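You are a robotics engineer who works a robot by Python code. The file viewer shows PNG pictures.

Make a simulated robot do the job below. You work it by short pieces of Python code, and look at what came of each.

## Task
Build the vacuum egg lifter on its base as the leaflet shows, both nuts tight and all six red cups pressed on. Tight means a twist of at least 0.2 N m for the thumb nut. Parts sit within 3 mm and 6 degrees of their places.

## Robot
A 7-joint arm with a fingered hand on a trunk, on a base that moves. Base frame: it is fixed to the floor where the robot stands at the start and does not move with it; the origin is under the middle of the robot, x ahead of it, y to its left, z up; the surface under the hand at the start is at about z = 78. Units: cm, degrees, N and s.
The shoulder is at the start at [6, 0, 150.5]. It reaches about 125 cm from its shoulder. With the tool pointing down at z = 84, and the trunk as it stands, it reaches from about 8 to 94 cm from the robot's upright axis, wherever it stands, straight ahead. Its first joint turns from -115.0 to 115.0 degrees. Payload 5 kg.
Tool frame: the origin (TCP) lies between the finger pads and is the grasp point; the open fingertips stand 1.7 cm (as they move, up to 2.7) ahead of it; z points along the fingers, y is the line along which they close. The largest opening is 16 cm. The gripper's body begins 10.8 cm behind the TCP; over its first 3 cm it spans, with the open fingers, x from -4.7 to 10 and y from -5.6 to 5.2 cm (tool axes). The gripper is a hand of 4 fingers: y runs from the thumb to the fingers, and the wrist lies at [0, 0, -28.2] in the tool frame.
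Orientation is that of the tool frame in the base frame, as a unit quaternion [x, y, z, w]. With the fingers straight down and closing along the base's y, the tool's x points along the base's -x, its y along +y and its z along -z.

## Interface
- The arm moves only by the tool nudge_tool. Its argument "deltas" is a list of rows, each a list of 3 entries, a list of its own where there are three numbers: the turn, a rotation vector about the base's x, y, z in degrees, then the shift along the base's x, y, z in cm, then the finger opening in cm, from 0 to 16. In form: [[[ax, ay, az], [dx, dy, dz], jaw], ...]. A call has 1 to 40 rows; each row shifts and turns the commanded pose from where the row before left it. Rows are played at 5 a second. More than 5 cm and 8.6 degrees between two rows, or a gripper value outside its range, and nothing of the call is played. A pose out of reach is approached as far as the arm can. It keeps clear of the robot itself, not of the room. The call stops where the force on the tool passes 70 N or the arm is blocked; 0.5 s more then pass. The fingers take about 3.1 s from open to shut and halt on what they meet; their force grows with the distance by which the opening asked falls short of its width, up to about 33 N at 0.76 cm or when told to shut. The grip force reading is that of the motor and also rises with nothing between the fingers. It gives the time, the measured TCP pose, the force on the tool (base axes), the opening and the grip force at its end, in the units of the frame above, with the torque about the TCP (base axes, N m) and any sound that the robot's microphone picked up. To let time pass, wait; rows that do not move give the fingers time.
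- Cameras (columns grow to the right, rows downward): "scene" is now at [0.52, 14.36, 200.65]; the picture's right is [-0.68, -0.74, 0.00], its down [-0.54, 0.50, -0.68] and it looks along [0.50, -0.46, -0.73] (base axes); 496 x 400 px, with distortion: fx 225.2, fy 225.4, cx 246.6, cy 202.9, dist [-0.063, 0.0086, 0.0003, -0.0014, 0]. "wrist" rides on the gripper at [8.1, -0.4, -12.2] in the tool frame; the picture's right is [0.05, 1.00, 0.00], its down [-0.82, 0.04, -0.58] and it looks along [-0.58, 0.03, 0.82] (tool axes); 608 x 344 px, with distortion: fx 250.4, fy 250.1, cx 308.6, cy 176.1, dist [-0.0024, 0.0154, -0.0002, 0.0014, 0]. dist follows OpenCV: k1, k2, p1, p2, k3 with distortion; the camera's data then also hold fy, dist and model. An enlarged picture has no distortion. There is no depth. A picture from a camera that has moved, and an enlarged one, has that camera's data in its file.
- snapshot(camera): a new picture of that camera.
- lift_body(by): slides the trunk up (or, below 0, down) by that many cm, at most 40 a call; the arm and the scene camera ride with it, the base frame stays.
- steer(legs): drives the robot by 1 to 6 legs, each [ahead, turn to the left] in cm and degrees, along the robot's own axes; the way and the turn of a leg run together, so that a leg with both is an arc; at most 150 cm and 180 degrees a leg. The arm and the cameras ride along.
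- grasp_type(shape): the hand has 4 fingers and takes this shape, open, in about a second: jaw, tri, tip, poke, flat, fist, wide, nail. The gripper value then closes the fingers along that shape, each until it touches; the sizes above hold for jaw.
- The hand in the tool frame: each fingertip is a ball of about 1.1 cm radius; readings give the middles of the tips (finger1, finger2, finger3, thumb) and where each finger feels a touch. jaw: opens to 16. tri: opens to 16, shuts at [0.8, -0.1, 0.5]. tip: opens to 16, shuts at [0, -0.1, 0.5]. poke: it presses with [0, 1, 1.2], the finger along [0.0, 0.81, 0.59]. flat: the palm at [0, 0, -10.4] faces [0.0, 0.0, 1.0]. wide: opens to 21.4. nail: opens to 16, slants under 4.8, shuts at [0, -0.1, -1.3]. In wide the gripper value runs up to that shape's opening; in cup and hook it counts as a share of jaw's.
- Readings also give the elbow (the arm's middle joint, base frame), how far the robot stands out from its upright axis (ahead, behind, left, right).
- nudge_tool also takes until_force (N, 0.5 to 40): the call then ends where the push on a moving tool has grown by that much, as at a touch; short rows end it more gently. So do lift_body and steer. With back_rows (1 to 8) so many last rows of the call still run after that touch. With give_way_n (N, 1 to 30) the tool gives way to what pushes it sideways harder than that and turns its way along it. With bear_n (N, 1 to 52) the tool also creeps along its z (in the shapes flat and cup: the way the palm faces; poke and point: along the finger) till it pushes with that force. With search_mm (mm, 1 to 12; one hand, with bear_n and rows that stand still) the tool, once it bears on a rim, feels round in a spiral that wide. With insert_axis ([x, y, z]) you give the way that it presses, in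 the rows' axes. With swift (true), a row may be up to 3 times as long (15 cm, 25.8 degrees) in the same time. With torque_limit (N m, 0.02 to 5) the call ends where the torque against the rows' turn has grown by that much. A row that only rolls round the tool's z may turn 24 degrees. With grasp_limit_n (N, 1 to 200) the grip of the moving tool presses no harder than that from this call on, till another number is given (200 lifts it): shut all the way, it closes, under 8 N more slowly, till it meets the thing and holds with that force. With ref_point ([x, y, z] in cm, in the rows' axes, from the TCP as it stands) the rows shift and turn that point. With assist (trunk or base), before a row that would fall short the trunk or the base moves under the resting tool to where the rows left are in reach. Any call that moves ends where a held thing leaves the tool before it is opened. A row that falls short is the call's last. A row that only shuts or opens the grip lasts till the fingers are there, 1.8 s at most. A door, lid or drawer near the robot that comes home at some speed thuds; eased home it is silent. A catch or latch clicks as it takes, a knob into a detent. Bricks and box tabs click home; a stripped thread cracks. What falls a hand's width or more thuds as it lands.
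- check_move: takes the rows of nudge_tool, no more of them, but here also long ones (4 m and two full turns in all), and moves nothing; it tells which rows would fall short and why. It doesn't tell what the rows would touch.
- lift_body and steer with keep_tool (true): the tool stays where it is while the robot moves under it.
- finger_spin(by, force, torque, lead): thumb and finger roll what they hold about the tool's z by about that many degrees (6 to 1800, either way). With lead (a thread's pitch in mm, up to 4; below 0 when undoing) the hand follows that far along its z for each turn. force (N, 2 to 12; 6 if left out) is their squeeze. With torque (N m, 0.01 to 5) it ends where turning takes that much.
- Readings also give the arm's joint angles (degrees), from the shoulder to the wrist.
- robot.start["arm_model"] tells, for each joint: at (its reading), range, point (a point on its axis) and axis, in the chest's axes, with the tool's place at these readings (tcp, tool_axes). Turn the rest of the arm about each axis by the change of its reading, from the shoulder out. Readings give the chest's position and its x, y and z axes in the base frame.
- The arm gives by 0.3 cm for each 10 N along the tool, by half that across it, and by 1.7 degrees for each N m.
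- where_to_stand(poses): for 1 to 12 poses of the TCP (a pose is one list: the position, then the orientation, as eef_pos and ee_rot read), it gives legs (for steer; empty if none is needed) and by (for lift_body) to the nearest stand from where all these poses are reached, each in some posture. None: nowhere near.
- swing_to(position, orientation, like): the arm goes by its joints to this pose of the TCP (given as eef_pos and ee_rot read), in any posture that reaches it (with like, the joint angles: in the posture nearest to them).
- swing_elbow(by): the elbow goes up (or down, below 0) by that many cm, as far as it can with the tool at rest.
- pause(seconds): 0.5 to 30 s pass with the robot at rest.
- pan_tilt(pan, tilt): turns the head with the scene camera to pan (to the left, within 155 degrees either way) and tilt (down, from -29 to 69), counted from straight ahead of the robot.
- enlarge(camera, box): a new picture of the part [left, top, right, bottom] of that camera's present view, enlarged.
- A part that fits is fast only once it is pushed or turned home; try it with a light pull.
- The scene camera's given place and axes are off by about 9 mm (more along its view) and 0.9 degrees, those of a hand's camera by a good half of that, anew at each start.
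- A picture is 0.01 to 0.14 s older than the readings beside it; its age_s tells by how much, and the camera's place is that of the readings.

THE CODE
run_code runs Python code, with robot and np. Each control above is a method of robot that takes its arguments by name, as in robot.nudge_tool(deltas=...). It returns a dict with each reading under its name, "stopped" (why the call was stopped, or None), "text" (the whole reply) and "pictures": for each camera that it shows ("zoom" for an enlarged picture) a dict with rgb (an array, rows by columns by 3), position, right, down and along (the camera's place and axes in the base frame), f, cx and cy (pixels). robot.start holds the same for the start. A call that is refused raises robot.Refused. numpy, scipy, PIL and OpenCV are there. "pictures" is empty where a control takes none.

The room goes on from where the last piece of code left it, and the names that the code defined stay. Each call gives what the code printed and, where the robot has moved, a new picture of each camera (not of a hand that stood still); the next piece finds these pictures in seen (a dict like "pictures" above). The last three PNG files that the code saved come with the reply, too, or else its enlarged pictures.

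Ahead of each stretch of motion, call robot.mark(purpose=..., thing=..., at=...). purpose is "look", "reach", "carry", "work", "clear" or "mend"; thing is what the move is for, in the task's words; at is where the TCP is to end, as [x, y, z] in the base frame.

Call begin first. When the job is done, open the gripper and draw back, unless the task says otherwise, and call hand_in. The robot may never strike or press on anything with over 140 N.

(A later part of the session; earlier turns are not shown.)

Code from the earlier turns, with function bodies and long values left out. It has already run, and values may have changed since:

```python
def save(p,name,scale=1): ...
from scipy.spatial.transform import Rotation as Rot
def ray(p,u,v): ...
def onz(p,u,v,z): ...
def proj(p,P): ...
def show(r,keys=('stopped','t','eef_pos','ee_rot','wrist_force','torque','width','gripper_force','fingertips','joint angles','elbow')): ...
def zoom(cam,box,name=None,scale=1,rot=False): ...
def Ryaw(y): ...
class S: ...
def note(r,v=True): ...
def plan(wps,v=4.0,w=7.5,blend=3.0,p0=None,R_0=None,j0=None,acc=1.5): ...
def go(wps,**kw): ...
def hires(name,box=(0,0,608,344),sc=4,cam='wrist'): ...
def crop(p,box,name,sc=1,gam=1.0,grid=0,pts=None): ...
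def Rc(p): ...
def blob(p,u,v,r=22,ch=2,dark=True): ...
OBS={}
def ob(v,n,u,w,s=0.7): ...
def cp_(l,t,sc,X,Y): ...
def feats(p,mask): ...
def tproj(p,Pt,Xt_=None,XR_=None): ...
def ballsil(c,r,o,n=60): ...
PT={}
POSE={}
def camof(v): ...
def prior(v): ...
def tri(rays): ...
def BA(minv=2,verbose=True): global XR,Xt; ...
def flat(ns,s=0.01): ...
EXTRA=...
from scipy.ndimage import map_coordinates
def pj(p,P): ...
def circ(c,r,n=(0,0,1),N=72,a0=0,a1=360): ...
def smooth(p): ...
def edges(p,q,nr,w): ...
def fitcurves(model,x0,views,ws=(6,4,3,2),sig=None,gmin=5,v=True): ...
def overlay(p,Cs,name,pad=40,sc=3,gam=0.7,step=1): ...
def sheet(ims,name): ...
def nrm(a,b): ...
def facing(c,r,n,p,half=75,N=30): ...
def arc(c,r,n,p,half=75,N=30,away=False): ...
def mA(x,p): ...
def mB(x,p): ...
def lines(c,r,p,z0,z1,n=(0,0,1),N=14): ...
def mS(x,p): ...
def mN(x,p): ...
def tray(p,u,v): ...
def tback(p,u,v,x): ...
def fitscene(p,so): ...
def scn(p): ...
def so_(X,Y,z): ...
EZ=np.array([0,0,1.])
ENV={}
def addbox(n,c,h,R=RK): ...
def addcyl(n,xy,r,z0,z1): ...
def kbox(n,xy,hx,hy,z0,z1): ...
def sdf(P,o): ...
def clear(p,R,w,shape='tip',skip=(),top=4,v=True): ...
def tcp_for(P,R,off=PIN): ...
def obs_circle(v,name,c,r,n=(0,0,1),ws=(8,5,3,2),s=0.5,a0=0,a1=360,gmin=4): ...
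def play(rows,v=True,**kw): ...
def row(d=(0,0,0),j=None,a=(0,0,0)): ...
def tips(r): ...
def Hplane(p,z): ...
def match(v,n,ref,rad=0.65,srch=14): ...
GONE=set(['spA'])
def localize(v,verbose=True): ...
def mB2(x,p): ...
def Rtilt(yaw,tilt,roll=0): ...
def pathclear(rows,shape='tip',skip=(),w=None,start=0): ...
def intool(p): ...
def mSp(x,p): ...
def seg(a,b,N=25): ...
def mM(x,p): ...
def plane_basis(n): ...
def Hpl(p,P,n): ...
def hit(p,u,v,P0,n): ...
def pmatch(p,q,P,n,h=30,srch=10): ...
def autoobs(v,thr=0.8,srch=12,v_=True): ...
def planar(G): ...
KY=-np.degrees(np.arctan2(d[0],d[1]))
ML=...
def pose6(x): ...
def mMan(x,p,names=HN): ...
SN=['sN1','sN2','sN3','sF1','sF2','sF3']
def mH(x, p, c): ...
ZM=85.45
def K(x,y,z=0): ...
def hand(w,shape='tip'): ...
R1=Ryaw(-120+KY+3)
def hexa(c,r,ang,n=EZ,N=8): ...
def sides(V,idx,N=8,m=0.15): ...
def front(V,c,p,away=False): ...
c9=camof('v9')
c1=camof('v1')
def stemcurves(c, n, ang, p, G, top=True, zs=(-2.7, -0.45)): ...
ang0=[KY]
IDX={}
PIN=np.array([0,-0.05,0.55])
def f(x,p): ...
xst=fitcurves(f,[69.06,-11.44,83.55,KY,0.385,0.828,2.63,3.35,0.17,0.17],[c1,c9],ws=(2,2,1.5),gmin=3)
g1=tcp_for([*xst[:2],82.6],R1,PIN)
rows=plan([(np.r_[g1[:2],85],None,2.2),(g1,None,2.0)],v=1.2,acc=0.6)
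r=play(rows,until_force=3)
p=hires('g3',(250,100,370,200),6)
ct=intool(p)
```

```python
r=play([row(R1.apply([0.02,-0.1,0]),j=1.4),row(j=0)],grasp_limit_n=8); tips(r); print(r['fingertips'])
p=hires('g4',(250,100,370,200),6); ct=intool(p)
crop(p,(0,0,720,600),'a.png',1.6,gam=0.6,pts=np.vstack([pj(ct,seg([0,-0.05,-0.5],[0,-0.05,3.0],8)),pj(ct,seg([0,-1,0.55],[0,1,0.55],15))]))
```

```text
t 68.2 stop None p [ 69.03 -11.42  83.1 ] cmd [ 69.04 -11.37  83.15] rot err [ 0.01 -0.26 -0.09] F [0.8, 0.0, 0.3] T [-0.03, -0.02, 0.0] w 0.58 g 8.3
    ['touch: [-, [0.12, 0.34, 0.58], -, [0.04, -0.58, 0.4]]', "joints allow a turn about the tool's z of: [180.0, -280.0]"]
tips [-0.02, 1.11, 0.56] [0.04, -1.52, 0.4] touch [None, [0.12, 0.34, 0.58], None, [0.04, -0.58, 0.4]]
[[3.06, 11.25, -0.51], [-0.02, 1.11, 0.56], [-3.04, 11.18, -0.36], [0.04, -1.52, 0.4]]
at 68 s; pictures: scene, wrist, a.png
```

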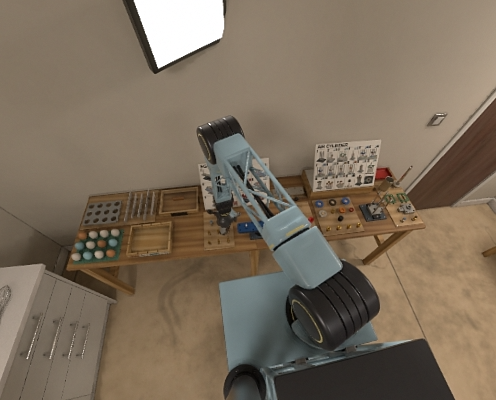

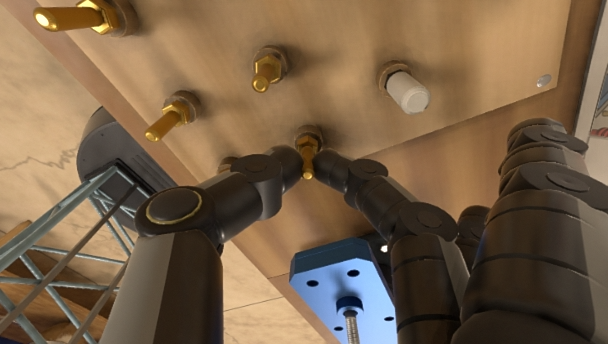

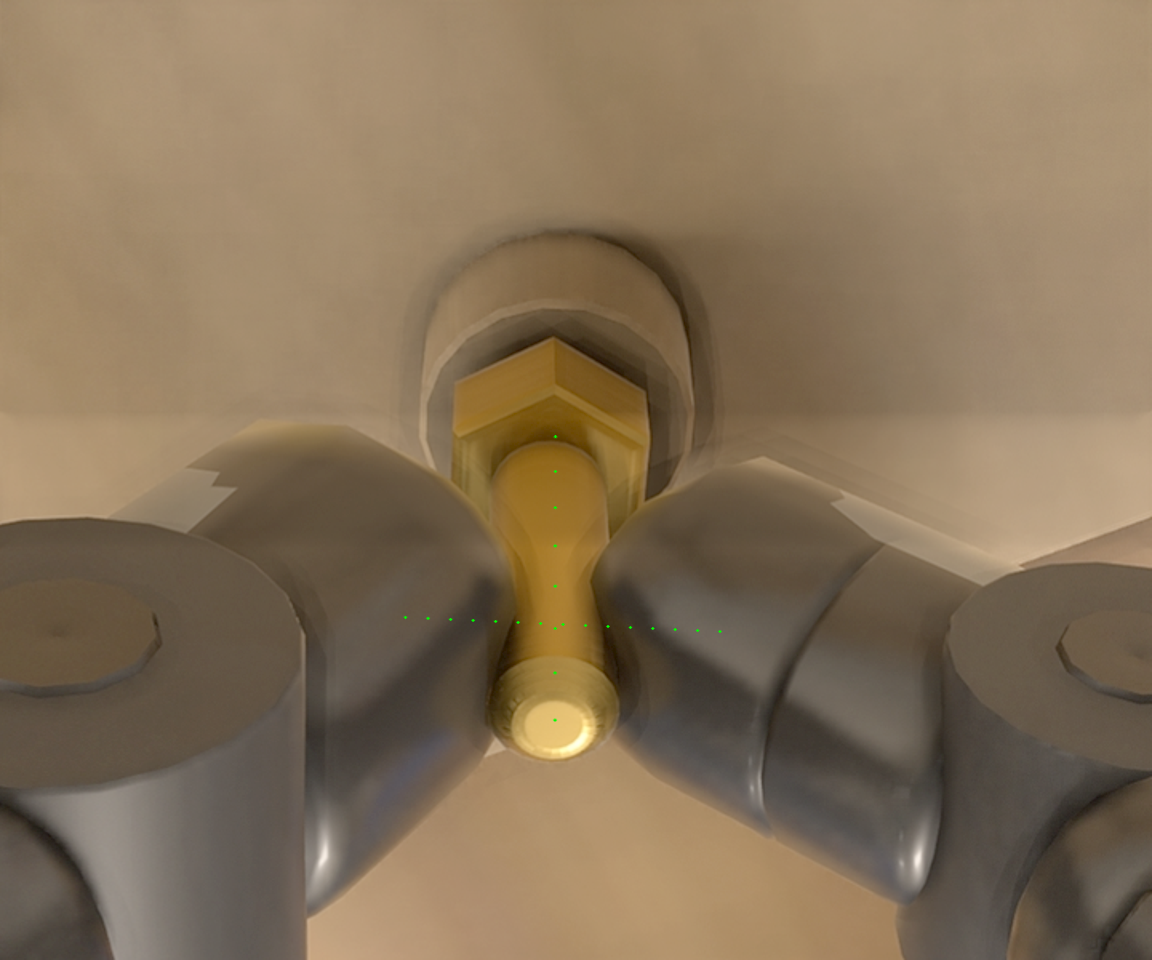

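```python
HELD=[None]
_hand2=hand
def hand(w,shape='tip'):
    d=_hand2(w,shape)
    if HELD[0] is not None: d['held']=HELD[0]
    return d
STEMH=np.array([(0,-0.05,z,0.39) for z in np.linspace(0,3.95,9)]+[(0,-0.05,2.55,0.7)])
def gone(n):
    GONE.add(n)
    for k in (n,n+'x'): ENV.pop(k,None)
def hole(n): return K(*ML[n][:2],ZM)
for n in ML: PT['h'+n[1:]]=hole(n)
def locman(v,names=None,v_=True):
    """pose of the view from the bar's holes"""
    POSE.setdefault(v,prior(v)); c=camof(v); got=[]
    for n in (names or ML):
        if n=='mSq' or 'h'+n[1:] in GONE: continue
        P=hole(n); q=pj(c,P)[0]; d=P-c['position']; H_,W_=c['rgb'].shape[:2]
        if d@c['along']<3 or not (60<q[0]<W_-60 and 50<q[1]<H_-50): continue
        rin=pj(c,circ(P,0.2,N=12)); rout=pj(c,circ(P,0.68,N=24))
        sm=lambda q: np.stack([map_coordinates(c['rgb'][...,k].astype(float),[q[:,1],q[:,0]],order=1,mode='nearest') for k in range(3)],1)
        a,b=sm(rin),sm(rout)
        if ((b[:,2]-b[:,0])>12).mean()<0.9 or a[:,1].mean()>0.7*b[:,1].mean(): continue
        obs_circle(v,'h'+n[1:],P,0.414,ws=(10,6,3,2),s=0.4); got.append(n)
    if v_: print('holes',got)
    return got
def carry_stem(src,h,R,name):
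    gone(src); HELD[0]=STEMH
    tgt=tcp_for(hole(h)+[0,0,0.7+3.8],R,PIN)
    robot.mark(purpose='carry',thing='brass stem',at=(tgt-[0,0,2.1]).tolist())
    rows=plan([(S.cp+[0,0,4],None,0),(np.r_[S.cp[:2]*0.85+tgt[:2]*0.15,95],None,0),(np.r_[tgt[:2],94.8],R,0),(tgt,None,0)],v=3.2,acc=0.7,blend=2.5)
    if pathclear(rows,'hold',w=0.8,start=2,skip=(src+'h',))<0.3: print('NOT MOVED'); return None
    r=play(rows); tips(r)
    p=hires(name); locman(name); c=localize(name)
    return c
c=carry_stem('sF1','mF3',R1,'w1')
crop(c,(0,0,2432,1376),'a.png',0.6,grid=100,pts=pj(c,np.vstack([hole(n) for n in ML])))
p=hires('w1z',(260,100,360,200),6); ct=intool(p)
crop(p,(0,0,600,600),'b.png',1.7,gam=0.6,grid=50)
```

```text
path clearance [(0.71, 16, ('held', 'mani')), (2.28, 8, ('held', 'stL')), (2.43, 2, ('held', 'lboard')), (3.01, 16, ('held', 'bossR')), (3.17, 16, ('th', 'stR'))]
t 72.0 stop None p [ 68.39 -36.27  90.61] cmd [ 68.46 -36.22  90.5 ] rot err [ 0.08  0.31 -0.09] F [0.0, -0.7, -0.3] T [-0.01, 0.03, -0.02] w 0.5 g 8.9
    ['touch: [-, [0.12, 0.21, 0.51], -, [-0.02, -0.6, 0.37]]', "joints allow a turn about the tool's z of: [210.0, -260.0]"]
tips [-0.02, 1.11, 0.56] [0.04, -1.52, 0.4] touch [None, [0.12, 0.21, 0.51], None, [-0.02, -0.6, 0.37]]
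holes ['mN1', 'mN2', 'mF2']
w1 pose [ 68.43 -36.32  90.49] d [-0.07 -0.   -0.05 -0.01  0.    0.03] n 3 rms 0.17 []
at 72 s; pictures: scene, wrist, a.png, b.png
```

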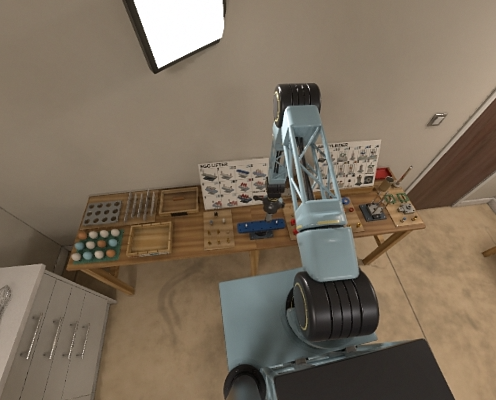

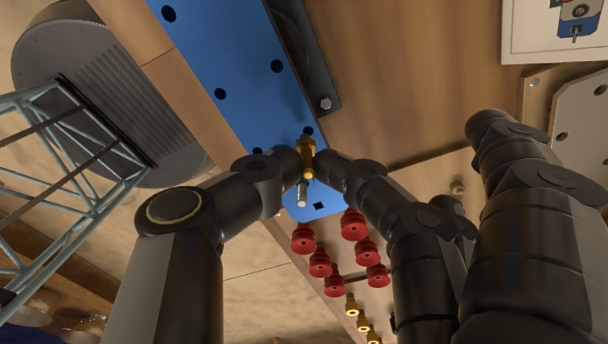

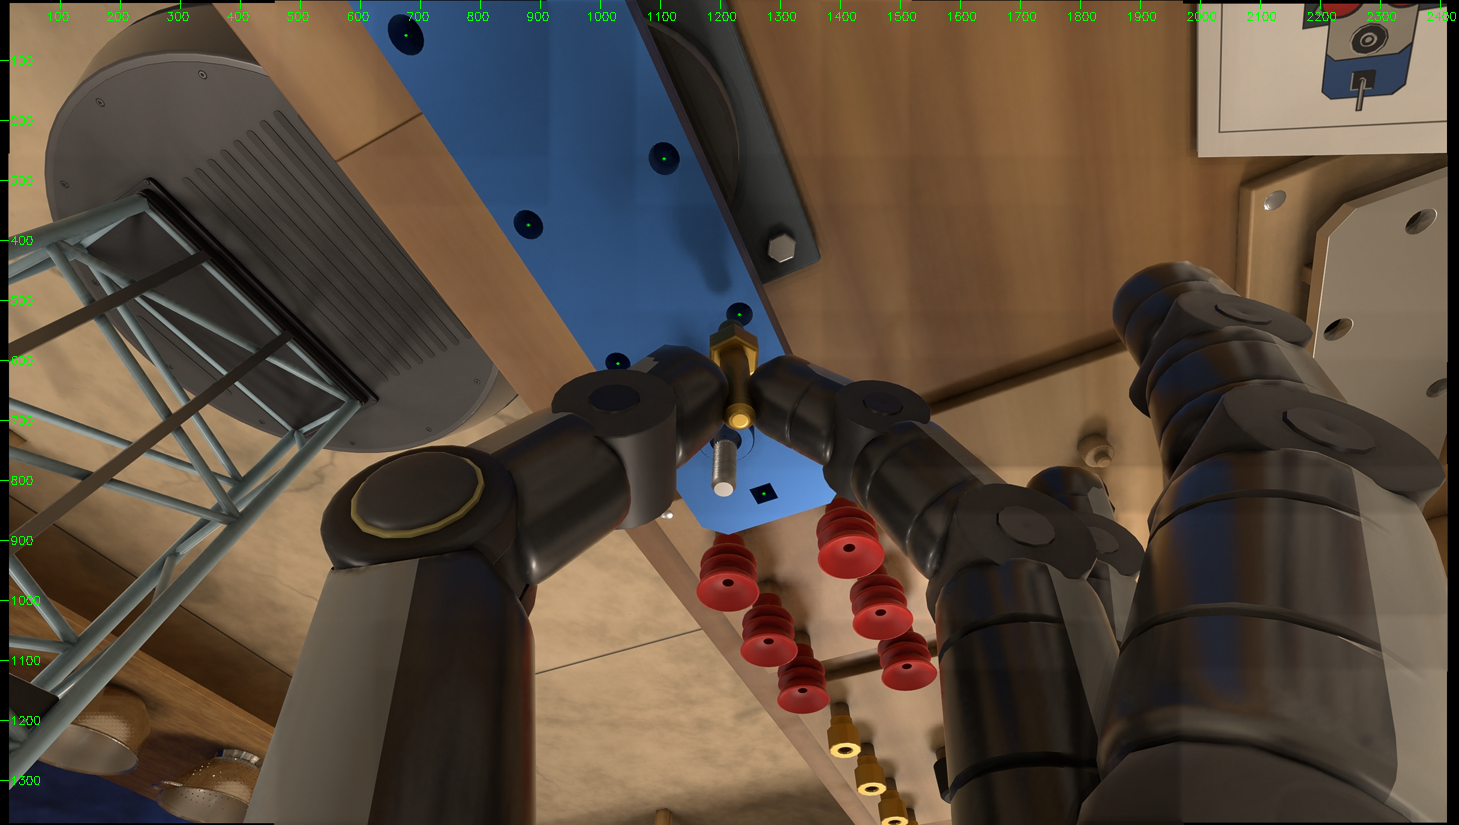

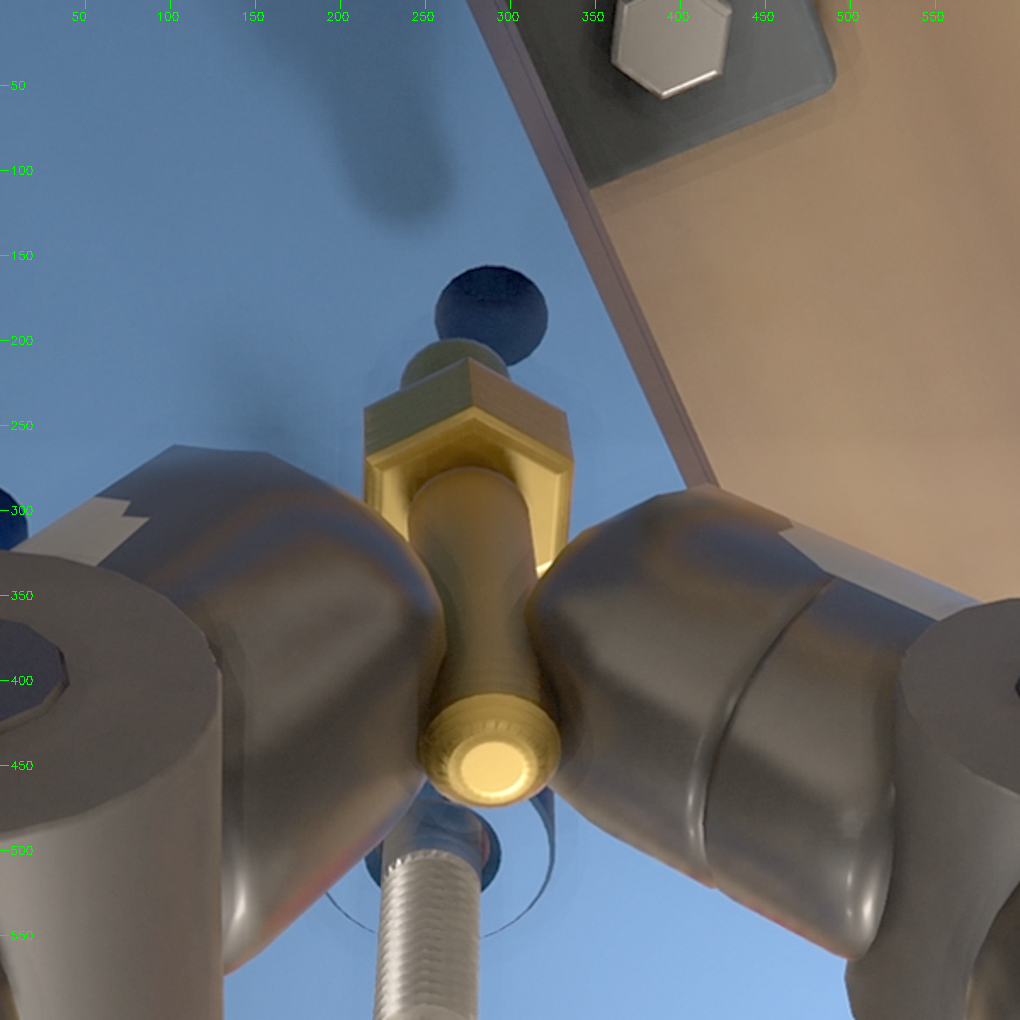

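```python
def stem_m(x,p,G,peg=True,zs=(-2.45,-2.0)):
    # x: top centre (3), tilt (2), hex angle;  G: shaft r, hex r, hex top, hex bottom, cone depth, peg end, peg r
    c=np.array(x[:3]); n=nrm(x[3],x[4]); d=p['position']-c; d=d-n*(d@n); d/=np.linalg.norm(d); b=np.cross(n,d)
    ang=np.radians(x[5]+60*np.arange(-2,3)); U=np.outer(np.cos(ang),d)+np.outer(np.sin(ang),b)
    idx=p.get('idx',[1,2])
    out=lines(c,G[0],p,zs[0],zs[1],n,8)+[arc(c-n*G[4],G[0],n,p,60),arc(c-n*G[4],G[0],n,p,45,away=True,N=12)]
    out+=sides(c-n*G[3]+G[1]*U,idx,12)+sides(c-n*G[2]+G[1]*U,idx,12)+[arc(c-n*(G[2]-0.03),G[0],n,p,60,N=16)]
    if peg: out+=[arc(c-n*G[5],G[6],n,p,55,N=20)]
    return out
GS=np.array([0.385,0.82,2.65,3.35,0.2,4.6,0.385])
POSE['g3']=prior('g3'); cg=camof('g3'); c9=camof('v9')
def f(x,p):
    o=(x[8:10] if p['name']=='g3' else np.zeros(2))
    return stem_m([x[0]+o[0],x[1]+o[1],83.55,0,0,x[2]],p,[*x[3:8],4.6,0.385],False,zs=(-2.45,-0.5))
x=fitcurves(f,[69.06,-11.44,3,*GS[:5],0,0],[cg,c9],ws=(14,10,6,4,2),gmin=3); GS[:5]=x[3:8]
sheet([overlay(p,f(x,p),None,sc=3,pad=15) for p in (cg,c9)],'a.png')
POSE['w1z']=POSE['w1']; cz=camof('w1z')
top0=POSE['w1'][0]+POSE['w1'][1].apply([0,-0.05,-0.45]); nn=POSE['w1'][1].apply([0,0.05,-1]); 
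y=fitcurves(lambda y,p:stem_m(y[:6],p,[*GS[:5],y[6],y[7]]),[*top0,-np.degrees(nn[1]),np.degrees(nn[0]),0,4.6,0.385],[cz],ws=(12,8,5,3,2),sig=[1,1,0.02,10,10,20,1,0.1],gmin=3)
overlay(cz,stem_m(y[:6],cz,[*GS[:5],y[6],y[7]]),'b.png',sc=3,pad=25); n=nrm(y[3],y[4]); print(top0,'peg end',y[:3]-n*y[6],'hole',hole('mF3'),'axis in tool',POSE['w1'][1].inv().apply(n))
```

```text
fit [69.181, -11.219, -5.382, 0.377, 0.776, 2.208, 2.891, -0.331, -0.007, -0.086] med 0.25
fit [68.395, -36.331, 90.938, 1.203, 3.2, -7.467, 4.682, 0.394] med 0.36
[ 68.39 -36.29  90.94] peg end [ 68.13 -36.23  86.26] hole [ 68.42 -36.19  85.45] axis in tool [ 0.01  0.05 -1.  ]
at 72 s; pictures: a.png, b.png
```

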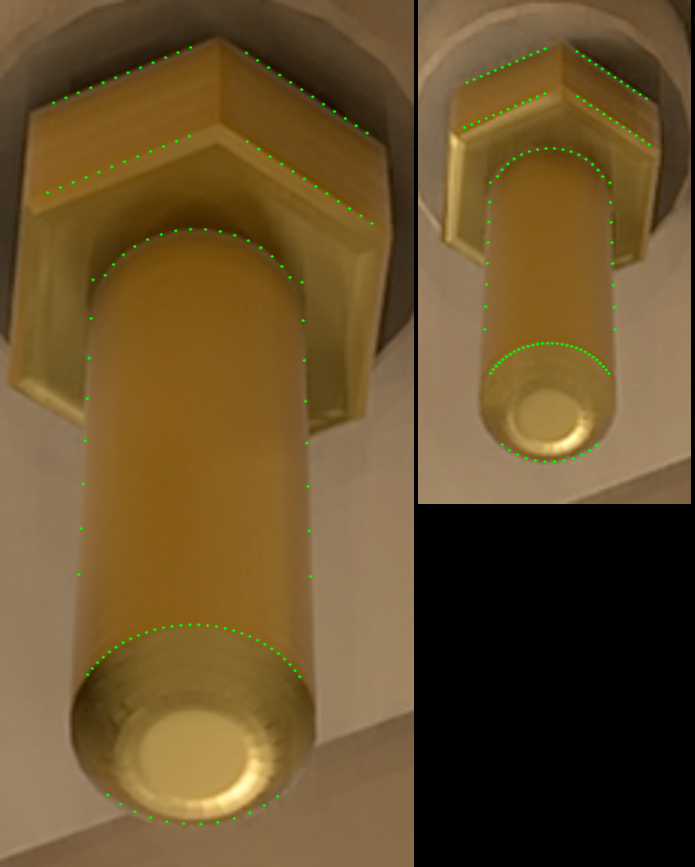

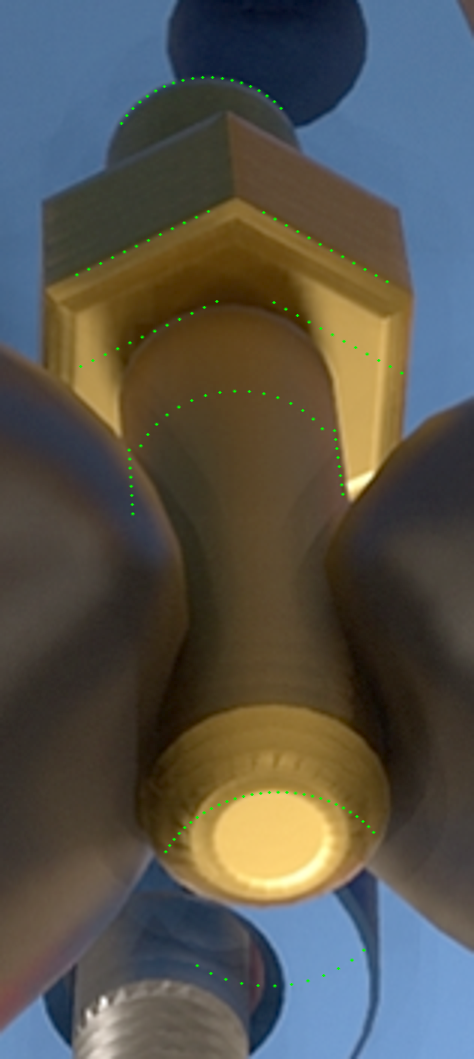

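```python
GS=np.array([0.385,0.82,2.65,3.35,0.2,4.6,0.385])
def f(x,p):
    o=(x[6:8] if p['name']=='g3' else np.zeros(2))
    return stem_m([69.055+o[0],-11.445+o[1],83.55,0,0,x[0]],p,[*x[1:6],4.6,0.385],False,zs=(-2.45,-0.5))
x=fitcurves(f,[-5.4,0.385,0.795,2.7,3.4,0.15,0,-0.086],[cg,c9],ws=(14,10,6,4,2),gmin=3,sig=[10,1,1,1,1,1,0.02,0.02]); GS[:5]=x[1:6]
sheet([overlay(p,f(x,p),None,sc=3,pad=15) for p in (cg,c9)],'a.png')
y=fitcurves(lambda y,p:stem_m(y[:6],p,[*GS[:5],y[6],y[7]]),[68.395,-36.331,90.938,1.2,3.2,-7,4.68,0.39],[cz],ws=(12,8,5,3,2),sig=[1,1,0.02,10,10,20,1,0.1],gmin=3)
overlay(cz,stem_m(y[:6],cz,[*GS[:5],y[6],y[7]]),'b.png',sc=3,pad=25); n=nrm(y[3],y[4]); print(top0,'peg end',y[:3]-n*y[6],'hole',hole('mF3'),'axis in tool',POSE['w1'][1].inv().apply(n))
```

```text
fit [-5.395, 0.39, 0.804, 2.752, 3.459, 0.118, -0.024, -0.133] med 0.25
fit [68.475, -36.175, 91.181, 1.125, 3.315, -7.244, 4.595, 0.388] med 0.25
[ 68.39 -36.29  90.94] peg end [ 68.21 -36.08  86.59] hole [ 68.42 -36.19  85.45] axis in tool [ 0.01  0.05 -1.  ]
at 72 s; pictures: a.png, b.png
```

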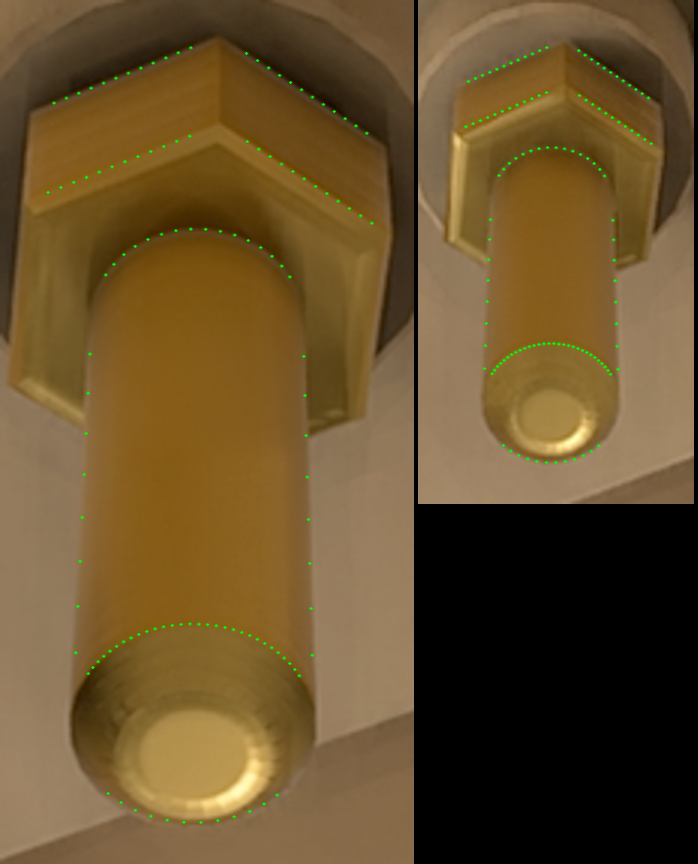

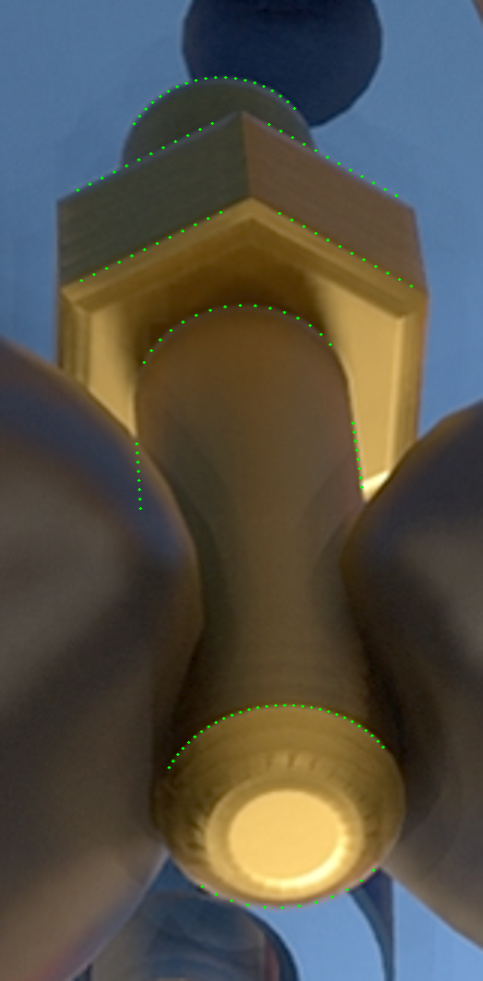

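```python
def fit_stem(cz,v,ztool,y0=None,free=False,show='b.png'):
    t,R=POSE[v]; top=t+R.apply([0,-0.03,ztool]); best=None
    for roll in ([0.05,0.0,0.1] if y0 is None else [None]):
        if roll is not None:
            nn=R.apply([0,roll,-1]); y=[*top[:2],-np.degrees(nn[1]),np.degrees(nn[0]),-6]
        else: y=list(y0)
        m=lambda y,p: stem_m([y[0],y[1],top[2],*y[2:5]],p,[*GS[:5],y[5] if free else GS[5],GS[6]])
        y=fitcurves(m,y+([GS[5]] if free else []),[cz],ws=(14,10,6,4,2),gmin=3,v=False)
        e=np.concatenate([(lambda q:edges(cz,q,(lambda tg:np.stack([tg[:,1],-tg[:,0]],1)/np.linalg.norm(tg,axis=1)[:,None])(np.gradient(q,axis=0)),2)[1])(pj(cz,C)) for C in m(y,cz)])
        sc=np.minimum(e,25).mean()
        if best is None or sc>best[0]: best=(sc,y,m)
    sc,y,m=best
    if show: overlay(cz,m(y,cz),show,sc=2.6,pad=45)
    n=nrm(y[2],y[3]); end=np.array([y[0],y[1],top[2]])-n*(y[5] if free else GS[5])
    print('score',round(sc,1),'y',y,'top in tool',R.inv().apply([y[0],y[1],top[2]]-t),'axis in tool',R.inv().apply(n),'end',end)
    return end,n,y
end,n,y=fit_stem(cz,'w1',-0.43,free=True); GS[5]=y[5]
print(hole('mF3')-end)
```

```text
score 23.9 y [ 68.4  -36.33   1.83   2.99  -7.11   4.57] top in tool [-0.03 -0.02 -0.43] axis in tool [-0.    0.06 -1.  ] end [ 68.16 -36.18  86.35]
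[ 0.26 -0.01 -0.9 ]
at 72 s; pictures: b.png
```

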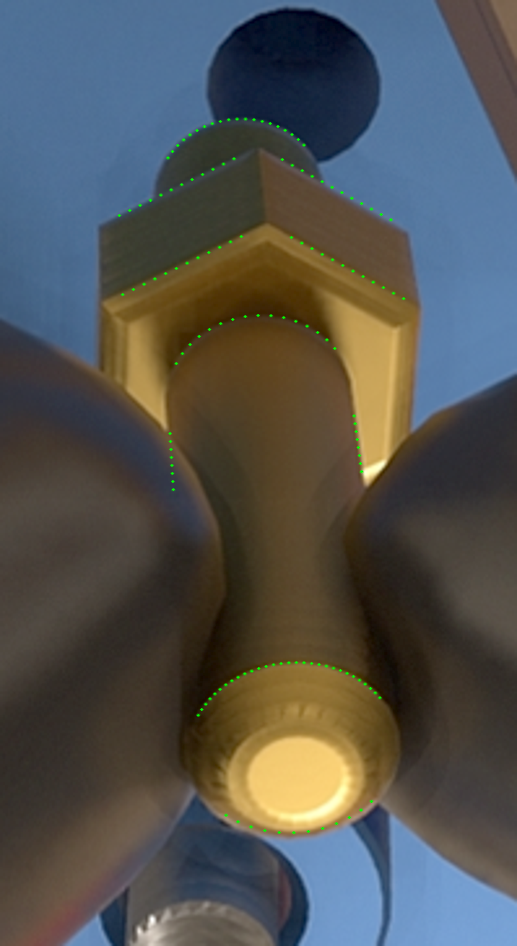

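```python
def align_rows(v,end,n,target,dz0,steps,frac=1.0,yaw=0):
    t,R=POSE[v]; ax=np.cross(n,EZ); ang=np.arcsin(np.linalg.norm(ax)); dR=Rot.from_euler('z',yaw,degrees=True)*Rot.from_rotvec(ax/(np.linalg.norm(ax)+1e-9)*ang*frac)
    newend=np.array([target[0],target[1],end[2]-dz0]); newt=newend+dR.apply(t-end); d=newt-t; a=dR.as_rotvec(degrees=True)
    S.cp=t.copy()
    print('shift',d,'turn',a)
    return [row(d*0.6,a=a*0.6),row(d*0.4,a=a*0.4)]+[row((0,0,-s)) for s in steps]
rows=align_rows('w1',end,n,hole('mF3'),0.35,[0.15,0.15,0.15,0.15,0.2,0.3,0.3,0.15,0.1,0.1,0.1])
r=play(rows,until_force=2.5); tips(r)
p=hires('w1y',(260,100,360,200),6); crop(p,(0,0,600,600),'b.png',1.7,gam=0.6,grid=50)
```

```text
shift [ 0.05  0.12 -0.34] turn [-1.83 -2.99  0.  ]
t 75.2 stop stopped in row 13: the force on the tool changed by as much as was asked; the commanded pose now lies on the row's line, as far along as the tool got p [ 68.4  -36.33  88.67] cmd [ 68.4  -36.33  88.67] rot err [0.24 0.23 0.07] F [0.1, -0.7, 1.9] T [-0.01, -0.02, -0.02] w 0.49 g 8.0
    ['touch: [-, [0.02, 0.3, 0.71], -, [0.07, -0.49, 0.38]]', "joints allow a turn about the tool's z of: [310.0, -360.0]", "stopped in row 13: the force on the tool changed by as much as was asked; the commanded pose now lies on the row's line, as far along as the tool got"]
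tips [-0.02, 1.11, 0.56] [0.04, -1.52, 0.4] touch [None, [0.02, 0.3, 0.71], None, [0.07, -0.49, 0.38]]
at 75 s; pictures: scene, wrist, b.png
```

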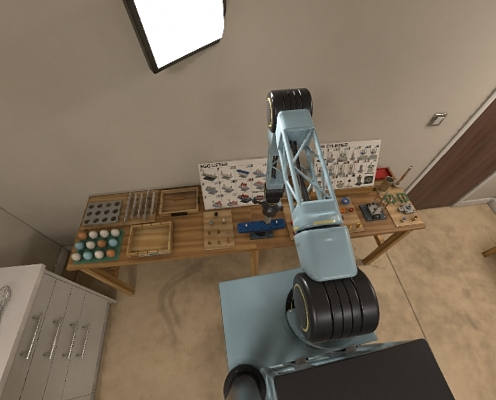

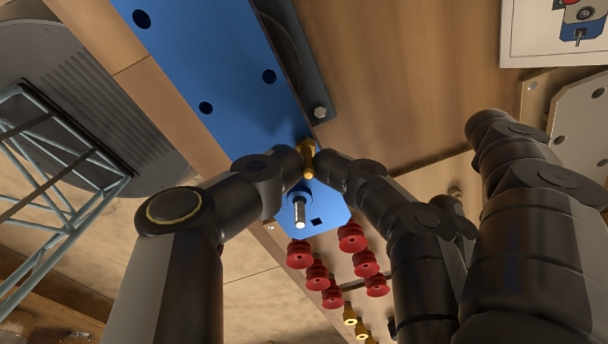

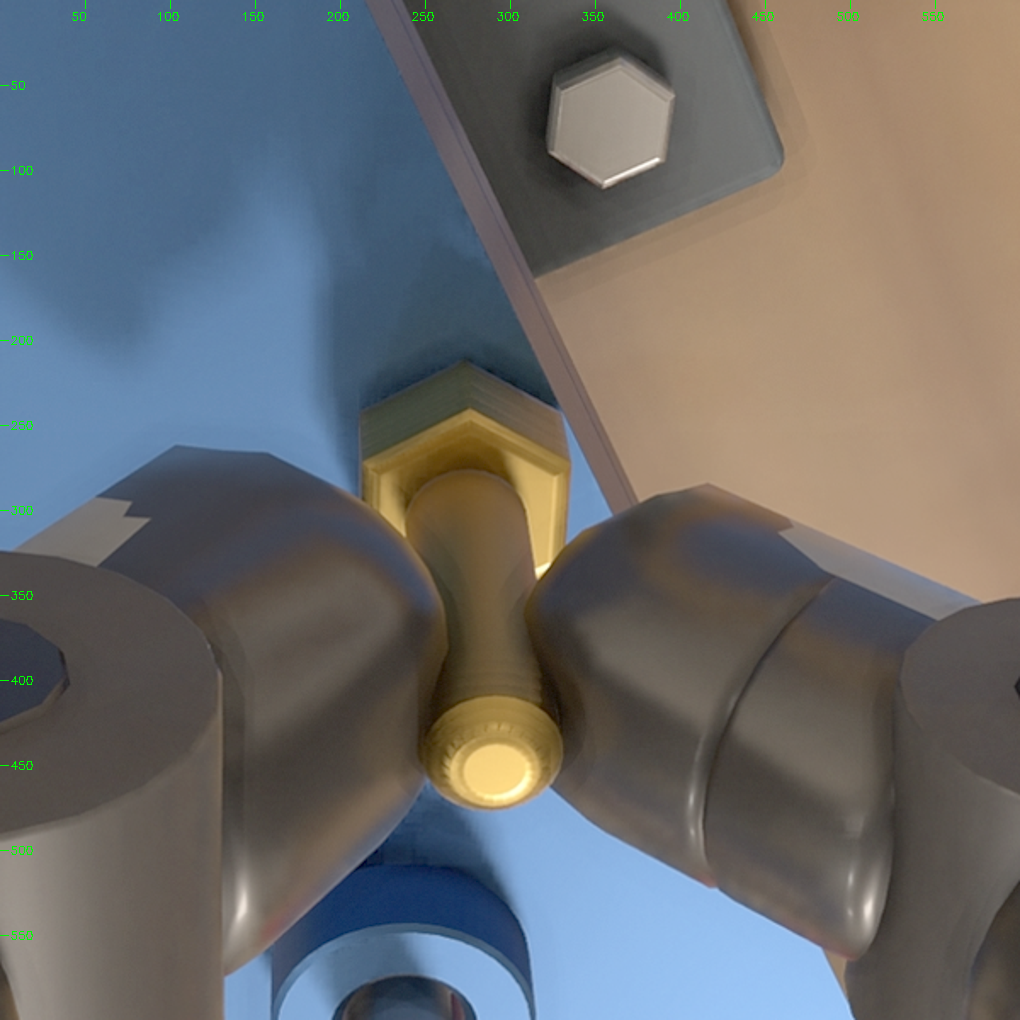

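```python
def release_stem(h,name,j=2.2):
    robot.mark(purpose='clear',thing='brass stem',at=(S.cp+[0,0,4]).tolist())
    r=play([row(j=j)]); HELD[0]=None
    GONE.add('h'+h[1:]); addcyl('S'+h,hole(h),0.39,85,88.95); addcyl('S'+h+'x',hole(h),0.8,85,86.2)
    p=hires(name,(100,0,500,260),4); locman(name); autoobs(name); c=localize(name); S.cp=POSE[name][0].copy()
    P=hole(h); m=lambda y,p: stem_m([P[0],P[1],y[0],0,0,y[1]],p,GS,False,zs=(-2.45,-0.5))
    y=fitcurves(m,[ZM+GS[3],-6],[c],ws=(8,6,4,2),gmin=3); print('collar above the bar',y[0]-GS[3]-ZM)
    overlay(c,m(y,c),'c.png',sc=3,pad=50)
release_stem('mF3','w1r')
```

```text
t 77.0 stop None p [ 68.41 -36.33  88.64] cmd [ 68.4  -36.33  88.67] rot err [0.24 0.23 0.07] F [0.5, -0.1, -0.7] T [0.01, 0.0, -0.03] w 2.19 g 0.0
    ['mean force: [0.01, 0.13, 0.67]', "joints allow a turn about the tool's z of: [310.0, -360.0]"]
holes ['mN1', 'mN2', 'mF2']
w1r matched ['boltFR', 'pegN1', 'riv0']
w1r pose [ 68.54 -36.21  88.49] d [ 0.08  0.11 -0.11 -0.21 -0.08  0.05] n 6 rms 1.06 []
fit [88.991, -7.185] med 0.93
collar above the bar 0.08251757036057938
at 77 s; pictures: scene, wrist, c.png
```

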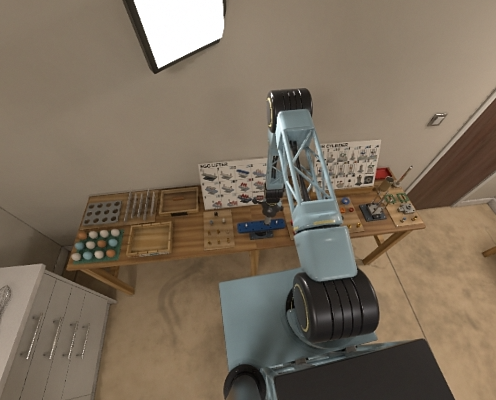

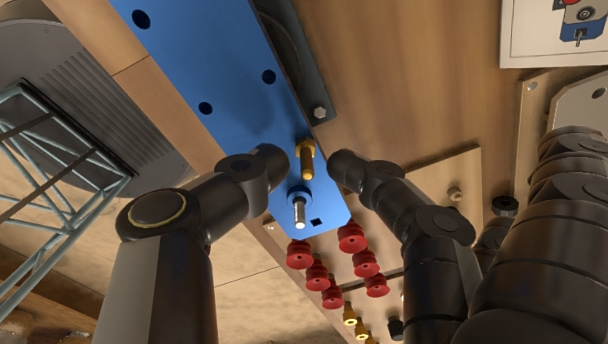

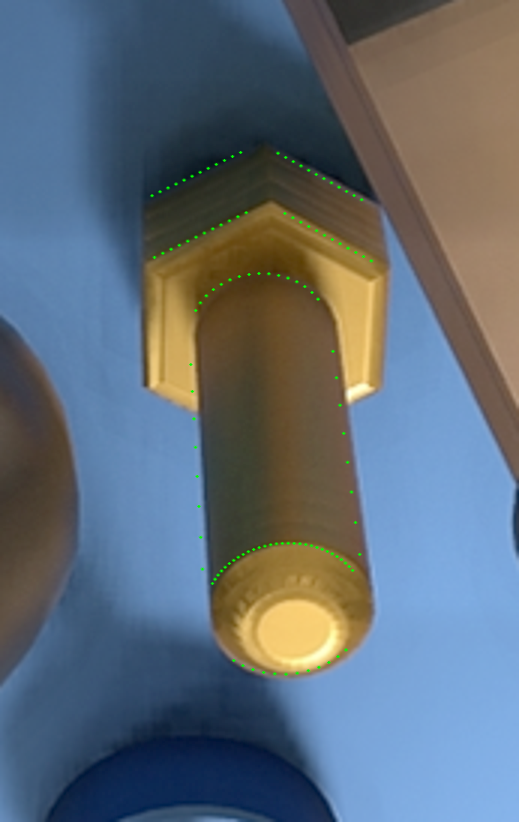

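```python
for n in ('sN1','sF3'): PT[n]=None
PT['sN1']=onz(camof('v1'),*OBS[('v1','sN1')][:2],83.53); PT['sF3']=onz(camof('v1'),*OBS[('v1','sF3')][:2],83.53); print(PT['sN1'],PT['sF3'])
def reach_stem(src,yaw,name,via=None):
    R=Ryaw(yaw); g=tcp_for([*PT[src][:2],82.6],R,PIN)
    robot.mark(purpose='reach',thing='brass stem',at=g.tolist())
    wp=[(np.r_[S.cp[:2],93.2],None,2.2),(np.r_[S.cp[:2]*0.3+g[:2]*0.7,93],R,2.2),(g+[0,0,5.5],None,2.2),(g,None,2.1)]
    rows=plan(wp,v=3.2,acc=0.8,blend=2.5)
    if pathclear(rows,'tip',start=1,skip=(src+'h',src+'x'))<0.4: print('NOT MOVED'); return None
    r=play(rows); tips(r)
    p=hires(name); autoobs(name); c=localize(name)
    pz=hires(name+'z',(260,100,360,200),6); POSE[name+'z']=POSE[name]; cz=camof(name+'z')
    d=R.apply([1,0,0]); a0=((KY-np.degrees(np.arctan2(d[1],d[0]))+30)%60)-30
    m=lambda y,p: stem_m([y[0],y[1],83.55,0,0,y[2]],p,GS,False,zs=(-2.45,-0.5))
    y=fitcurves(m,[*PT[src][:2],a0],[cz],ws=(12,8,6,4,2),gmin=3)
    overlay(cz,m(y,cz),'c.png',sc=2.5,pad=70)
    t,Rv=POSE[name]; S.cp=t.copy(); q=Rv.inv().apply([y[0],y[1],82.6]-t); print('stem in tool',q,'known',PT[src][:2])
    return q,R
q,R=reach_stem('sF3',-56,'w2g')
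```

```text
[ 62.55 -11.07  83.53] [69.64 -0.48 83.53]
path clearance [(0.58, 1, ('th', 'SmF3')), (0.61, 18, ('th', 'sF3')), (0.78, 17, ('f2', 'sF3')), (0.94, 1, ('f2', 'SmF3')), (2.08, 1, ('th', 'SmF3x'))]
t 81.2 stop None p [69.57 -0.33 83.15] cmd [69.68 -0.45 83.15] rot err [-0.   -0.    0.05] F [0.3, -0.1, -0.1] T [0.03, 0.01, 0.02] w 2.19 g 0.1
    ["joints allow a turn about the tool's z of: [230.0, -220.0]"]
tips [0.02, 2.12, 0.61] [-0.03, -2.42, 0.29] touch None
w2g matched ['L18', 'L28', 'L34', 'rivL']
w2g pose [69.63 -0.43 83.15] d [-0.03 -0.05 -0.   -0.    0.01 -0.02] n 4 rms 0.42 []
fit [69.691, -0.46, -15.002] med 0.44
stem in tool [-0.06  0.03  0.55] known [69.64 -0.48]
at 81 s; pictures: scene, wrist, c.png
```

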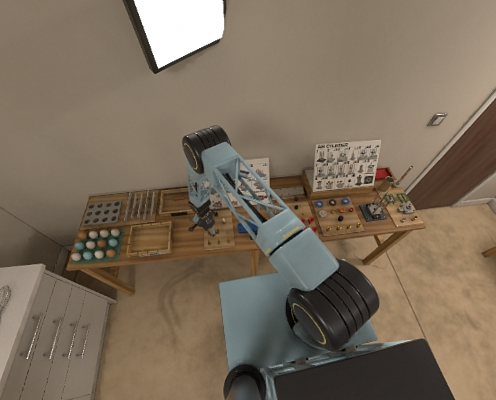

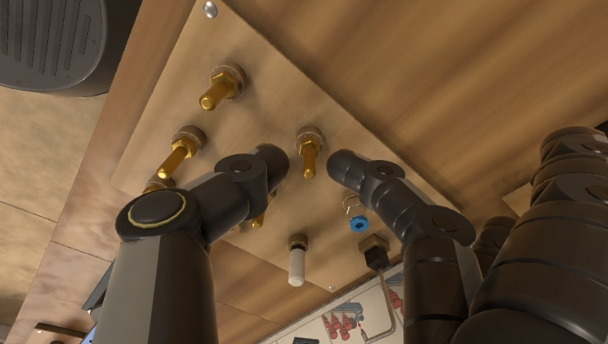

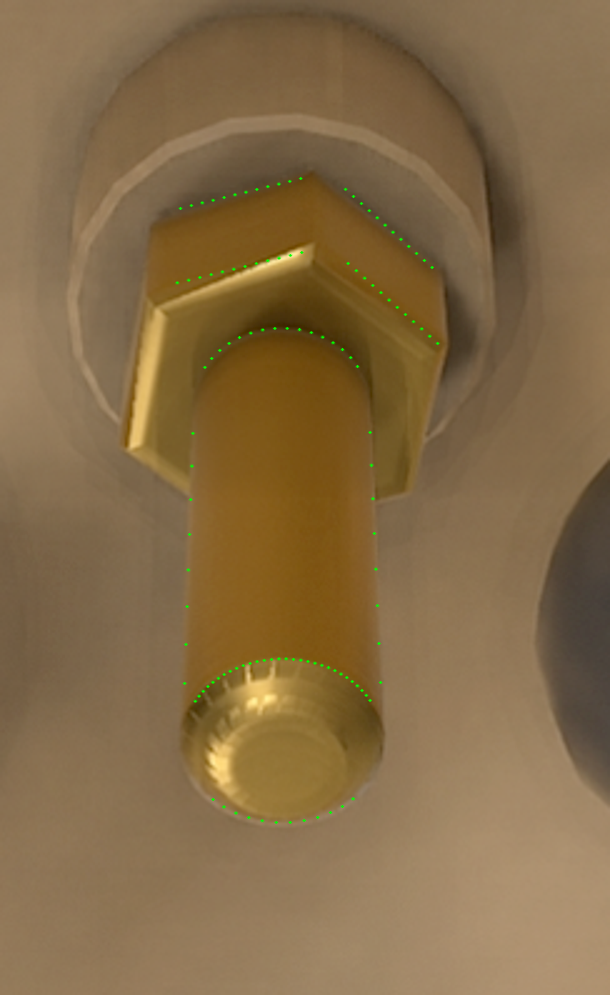

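```python
def pinch(q,R,j1,lim,aim=(0.0,-0.03)):
    d=R.apply([q[0]-aim[0],q[1]-aim[1],0])
    r=play([row(d,j=j1),row(j=0)],grasp_limit_n=lim); tips(r)
    t=r.get('touch'); return bool(t and t[1] is not None and t[3] is not None)
def stem_hover(src,h,R,name,ztool,ang=-6):
    c=carry_stem(src,h,R,name)
    if c is None: return
    hires(name+'z',(260,100,360,200),6); POSE[name+'z']=POSE[name]; cz=camof(name+'z')
    nn=R.apply([0,0.05,-1]); top=POSE[name][0]+POSE[name][1].apply([0,-0.03,ztool])
    end,n,y=fit_stem(cz,name,ztool,y0=[*top[:2],-np.degrees(nn[1]),np.degrees(nn[0]),ang]); print('to hole',hole(h)-end)
    return end,n
zt=S.cp[2]-83.55
if pinch(q,R,1.4,8): end,n=stem_hover('sF3','mN3',R,'w2',zt,-12)
```

```text
t 83.1 stop None p [69.6  -0.51 83.21] cmd [69.72 -0.44 83.15] rot err [-0.   -0.    0.05] F [0.8, -0.1, -0.7] T [0.01, -0.01, 0.02] w 0.57 g 8.0
    ['touch: [-, [0.0, 0.27, 0.6], -, [0.01, -0.54, 0.38]]', "joints allow a turn about the tool's z of: [230.0, -220.0]"]
tips [0.01, 1.18, 0.61] [0.04, -1.46, 0.32] touch [None, [0.0, 0.27, 0.6], None, [0.01, -0.54, 0.38]]
path clearance [(0.71, 19, ('held', 'mani')), (1.83, 11, ('held', 'stL')), (1.95, 19, ('f2', 'SmF3')), (2.49, 2, ('held', 'lboard')), (3.01, 19, ('held', 'bossR'))]
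t 87.6 stop None p [ 64.08 -36.01  90.63] cmd [ 64.07 -35.92  90.5 ] rot err [0.05 0.1  0.05] F [0.1, -0.1, 0.1] T [0.03, 0.02, -0.01] w 0.56 g 8.1
    ['touch: [-, [0.02, 0.32, 0.5], -, [0.03, -0.51, 0.37]]', "joints allow a turn about the tool's z of: [360.0, -290.0]"]
tips [0.01, 1.18, 0.61] [0.04, -1.46, 0.32] touch [None, [0.02, 0.32, 0.5], None, [0.03, -0.51, 0.37]]
holes ['mN2', 'mF1', 'mF2']
w2 pose [ 64.02 -36.01  90.49] d [-0.07 -0.01 -0.1  -0.01  0.01 -0.02] n 3 rms 0.18 []
score 24.0 y [ 64.01 -36.09  -1.39   2.45 -11.69] top in tool [-0.06 -0.05 -0.4 ] axis in tool [-0.    0.05 -1.  ] end [ 63.82 -36.2   86.32]
to hole [ 0.21  0.25 -0.87]
at 88 s; pictures: scene, wrist, b.png
```

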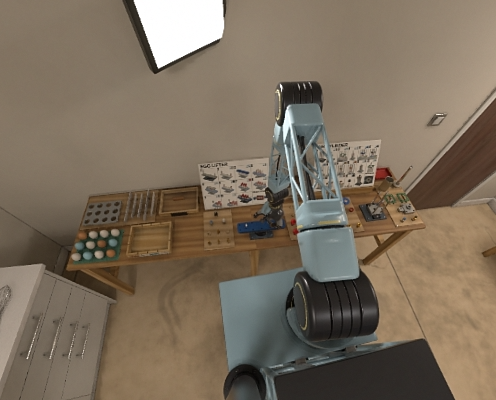

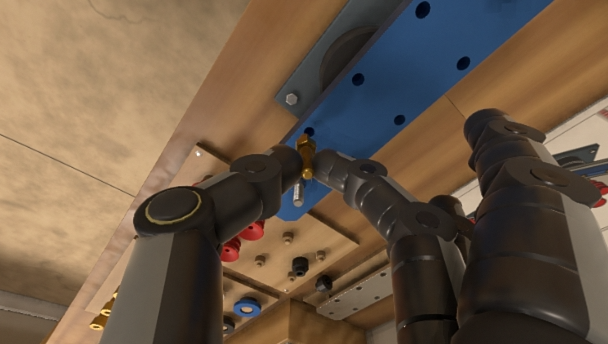

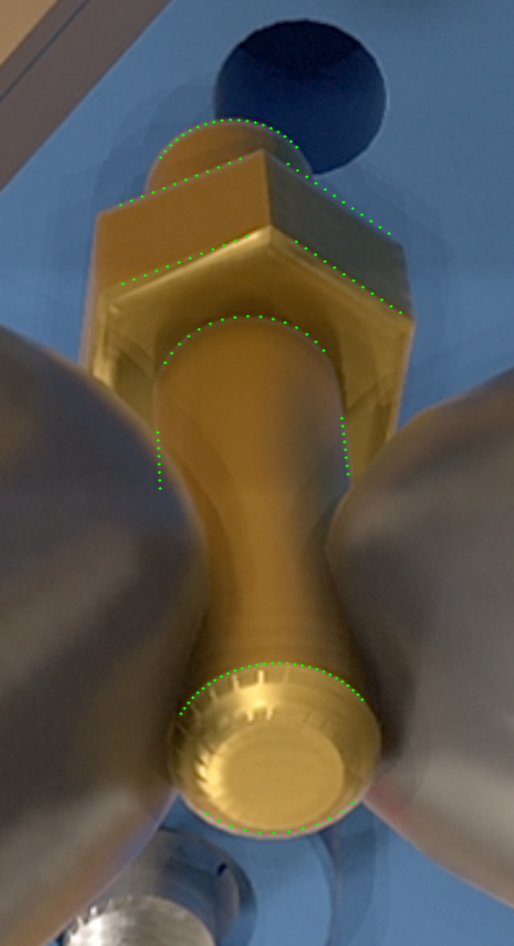

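```python
STEPS=[0.15,0.15,0.15,0.15,0.2,0.3,0.3,0.15,0.1,0.1,0.1]
def insert_stem(name,end,n,h):
    rows=align_rows(name,end,n,hole(h),end[2]-ZM-0.55,STEPS); z0=S.cp[2]; zexp=z0-(end[2]-ZM+1.11)
    r=play(rows,until_force=2.5); tips(r); print('seated at about',round(zexp,2))
    return abs(r['eef_pos'][2]-zexp)<0.3
if insert_stem('w2',end,n,'mN3'): release_stem('mN3','w2r')
```

```text
shift [ 0.03  0.15 -0.31] turn [ 1.39 -2.45  0.  ]
t 90.7 stop stopped in row 13: the force on the tool changed by as much as was asked; the commanded pose now lies on the row's line, as far along as the tool got p [ 64.07 -35.83  88.51] cmd [ 64.07 -35.83  88.51] rot err [-0.17  0.11  0.05] F [-0.2, -0.6, 0.9] T [-0.01, 0.0, 0.03] w 0.56 g 8.3
    ['touch: [-, [-0.07, 0.29, 0.44], -, [-0.1, -0.48, 0.43]]', "joints allow a turn about the tool's z of: [320.0, -240.0]", "stopped in row 13: the force on the tool changed by as much as was asked; the commanded pose now lies on the row's line, as far along as the tool got"]
tips [0.01, 1.18, 0.61] [0.04, -1.46, 0.32] touch [None, [-0.07, 0.29, 0.44], None, [-0.1, -0.48, 0.43]]
seated at about 88.5
t 92.4 stop None p [ 64.08 -35.83  88.48] cmd [ 64.07 -35.83  88.51] rot err [-0.17  0.11  0.05] F [-0.5, -0.8, -0.8] T [0.04, -0.03, 0.0] w 2.28 g 0.0
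    ['mean force: [-0.02, -0.04, 0.44]', "joints allow a turn about the tool's z of: [320.0, -240.0]"]
holes ['mN2', 'mF1', 'mF2']
w2r matched ['boltNR', 'riv0']
w2r pose [ 64.15 -35.84  88.48] d [ 0.03 -0.03 -0.05 -0.06 -0.03  0.04] n 5 rms 1.06 []
fit [89.029, -10.136] med 0.84
collar above the bar 0.1197631799029466
at 92 s; pictures: scene, wrist, c.png
```

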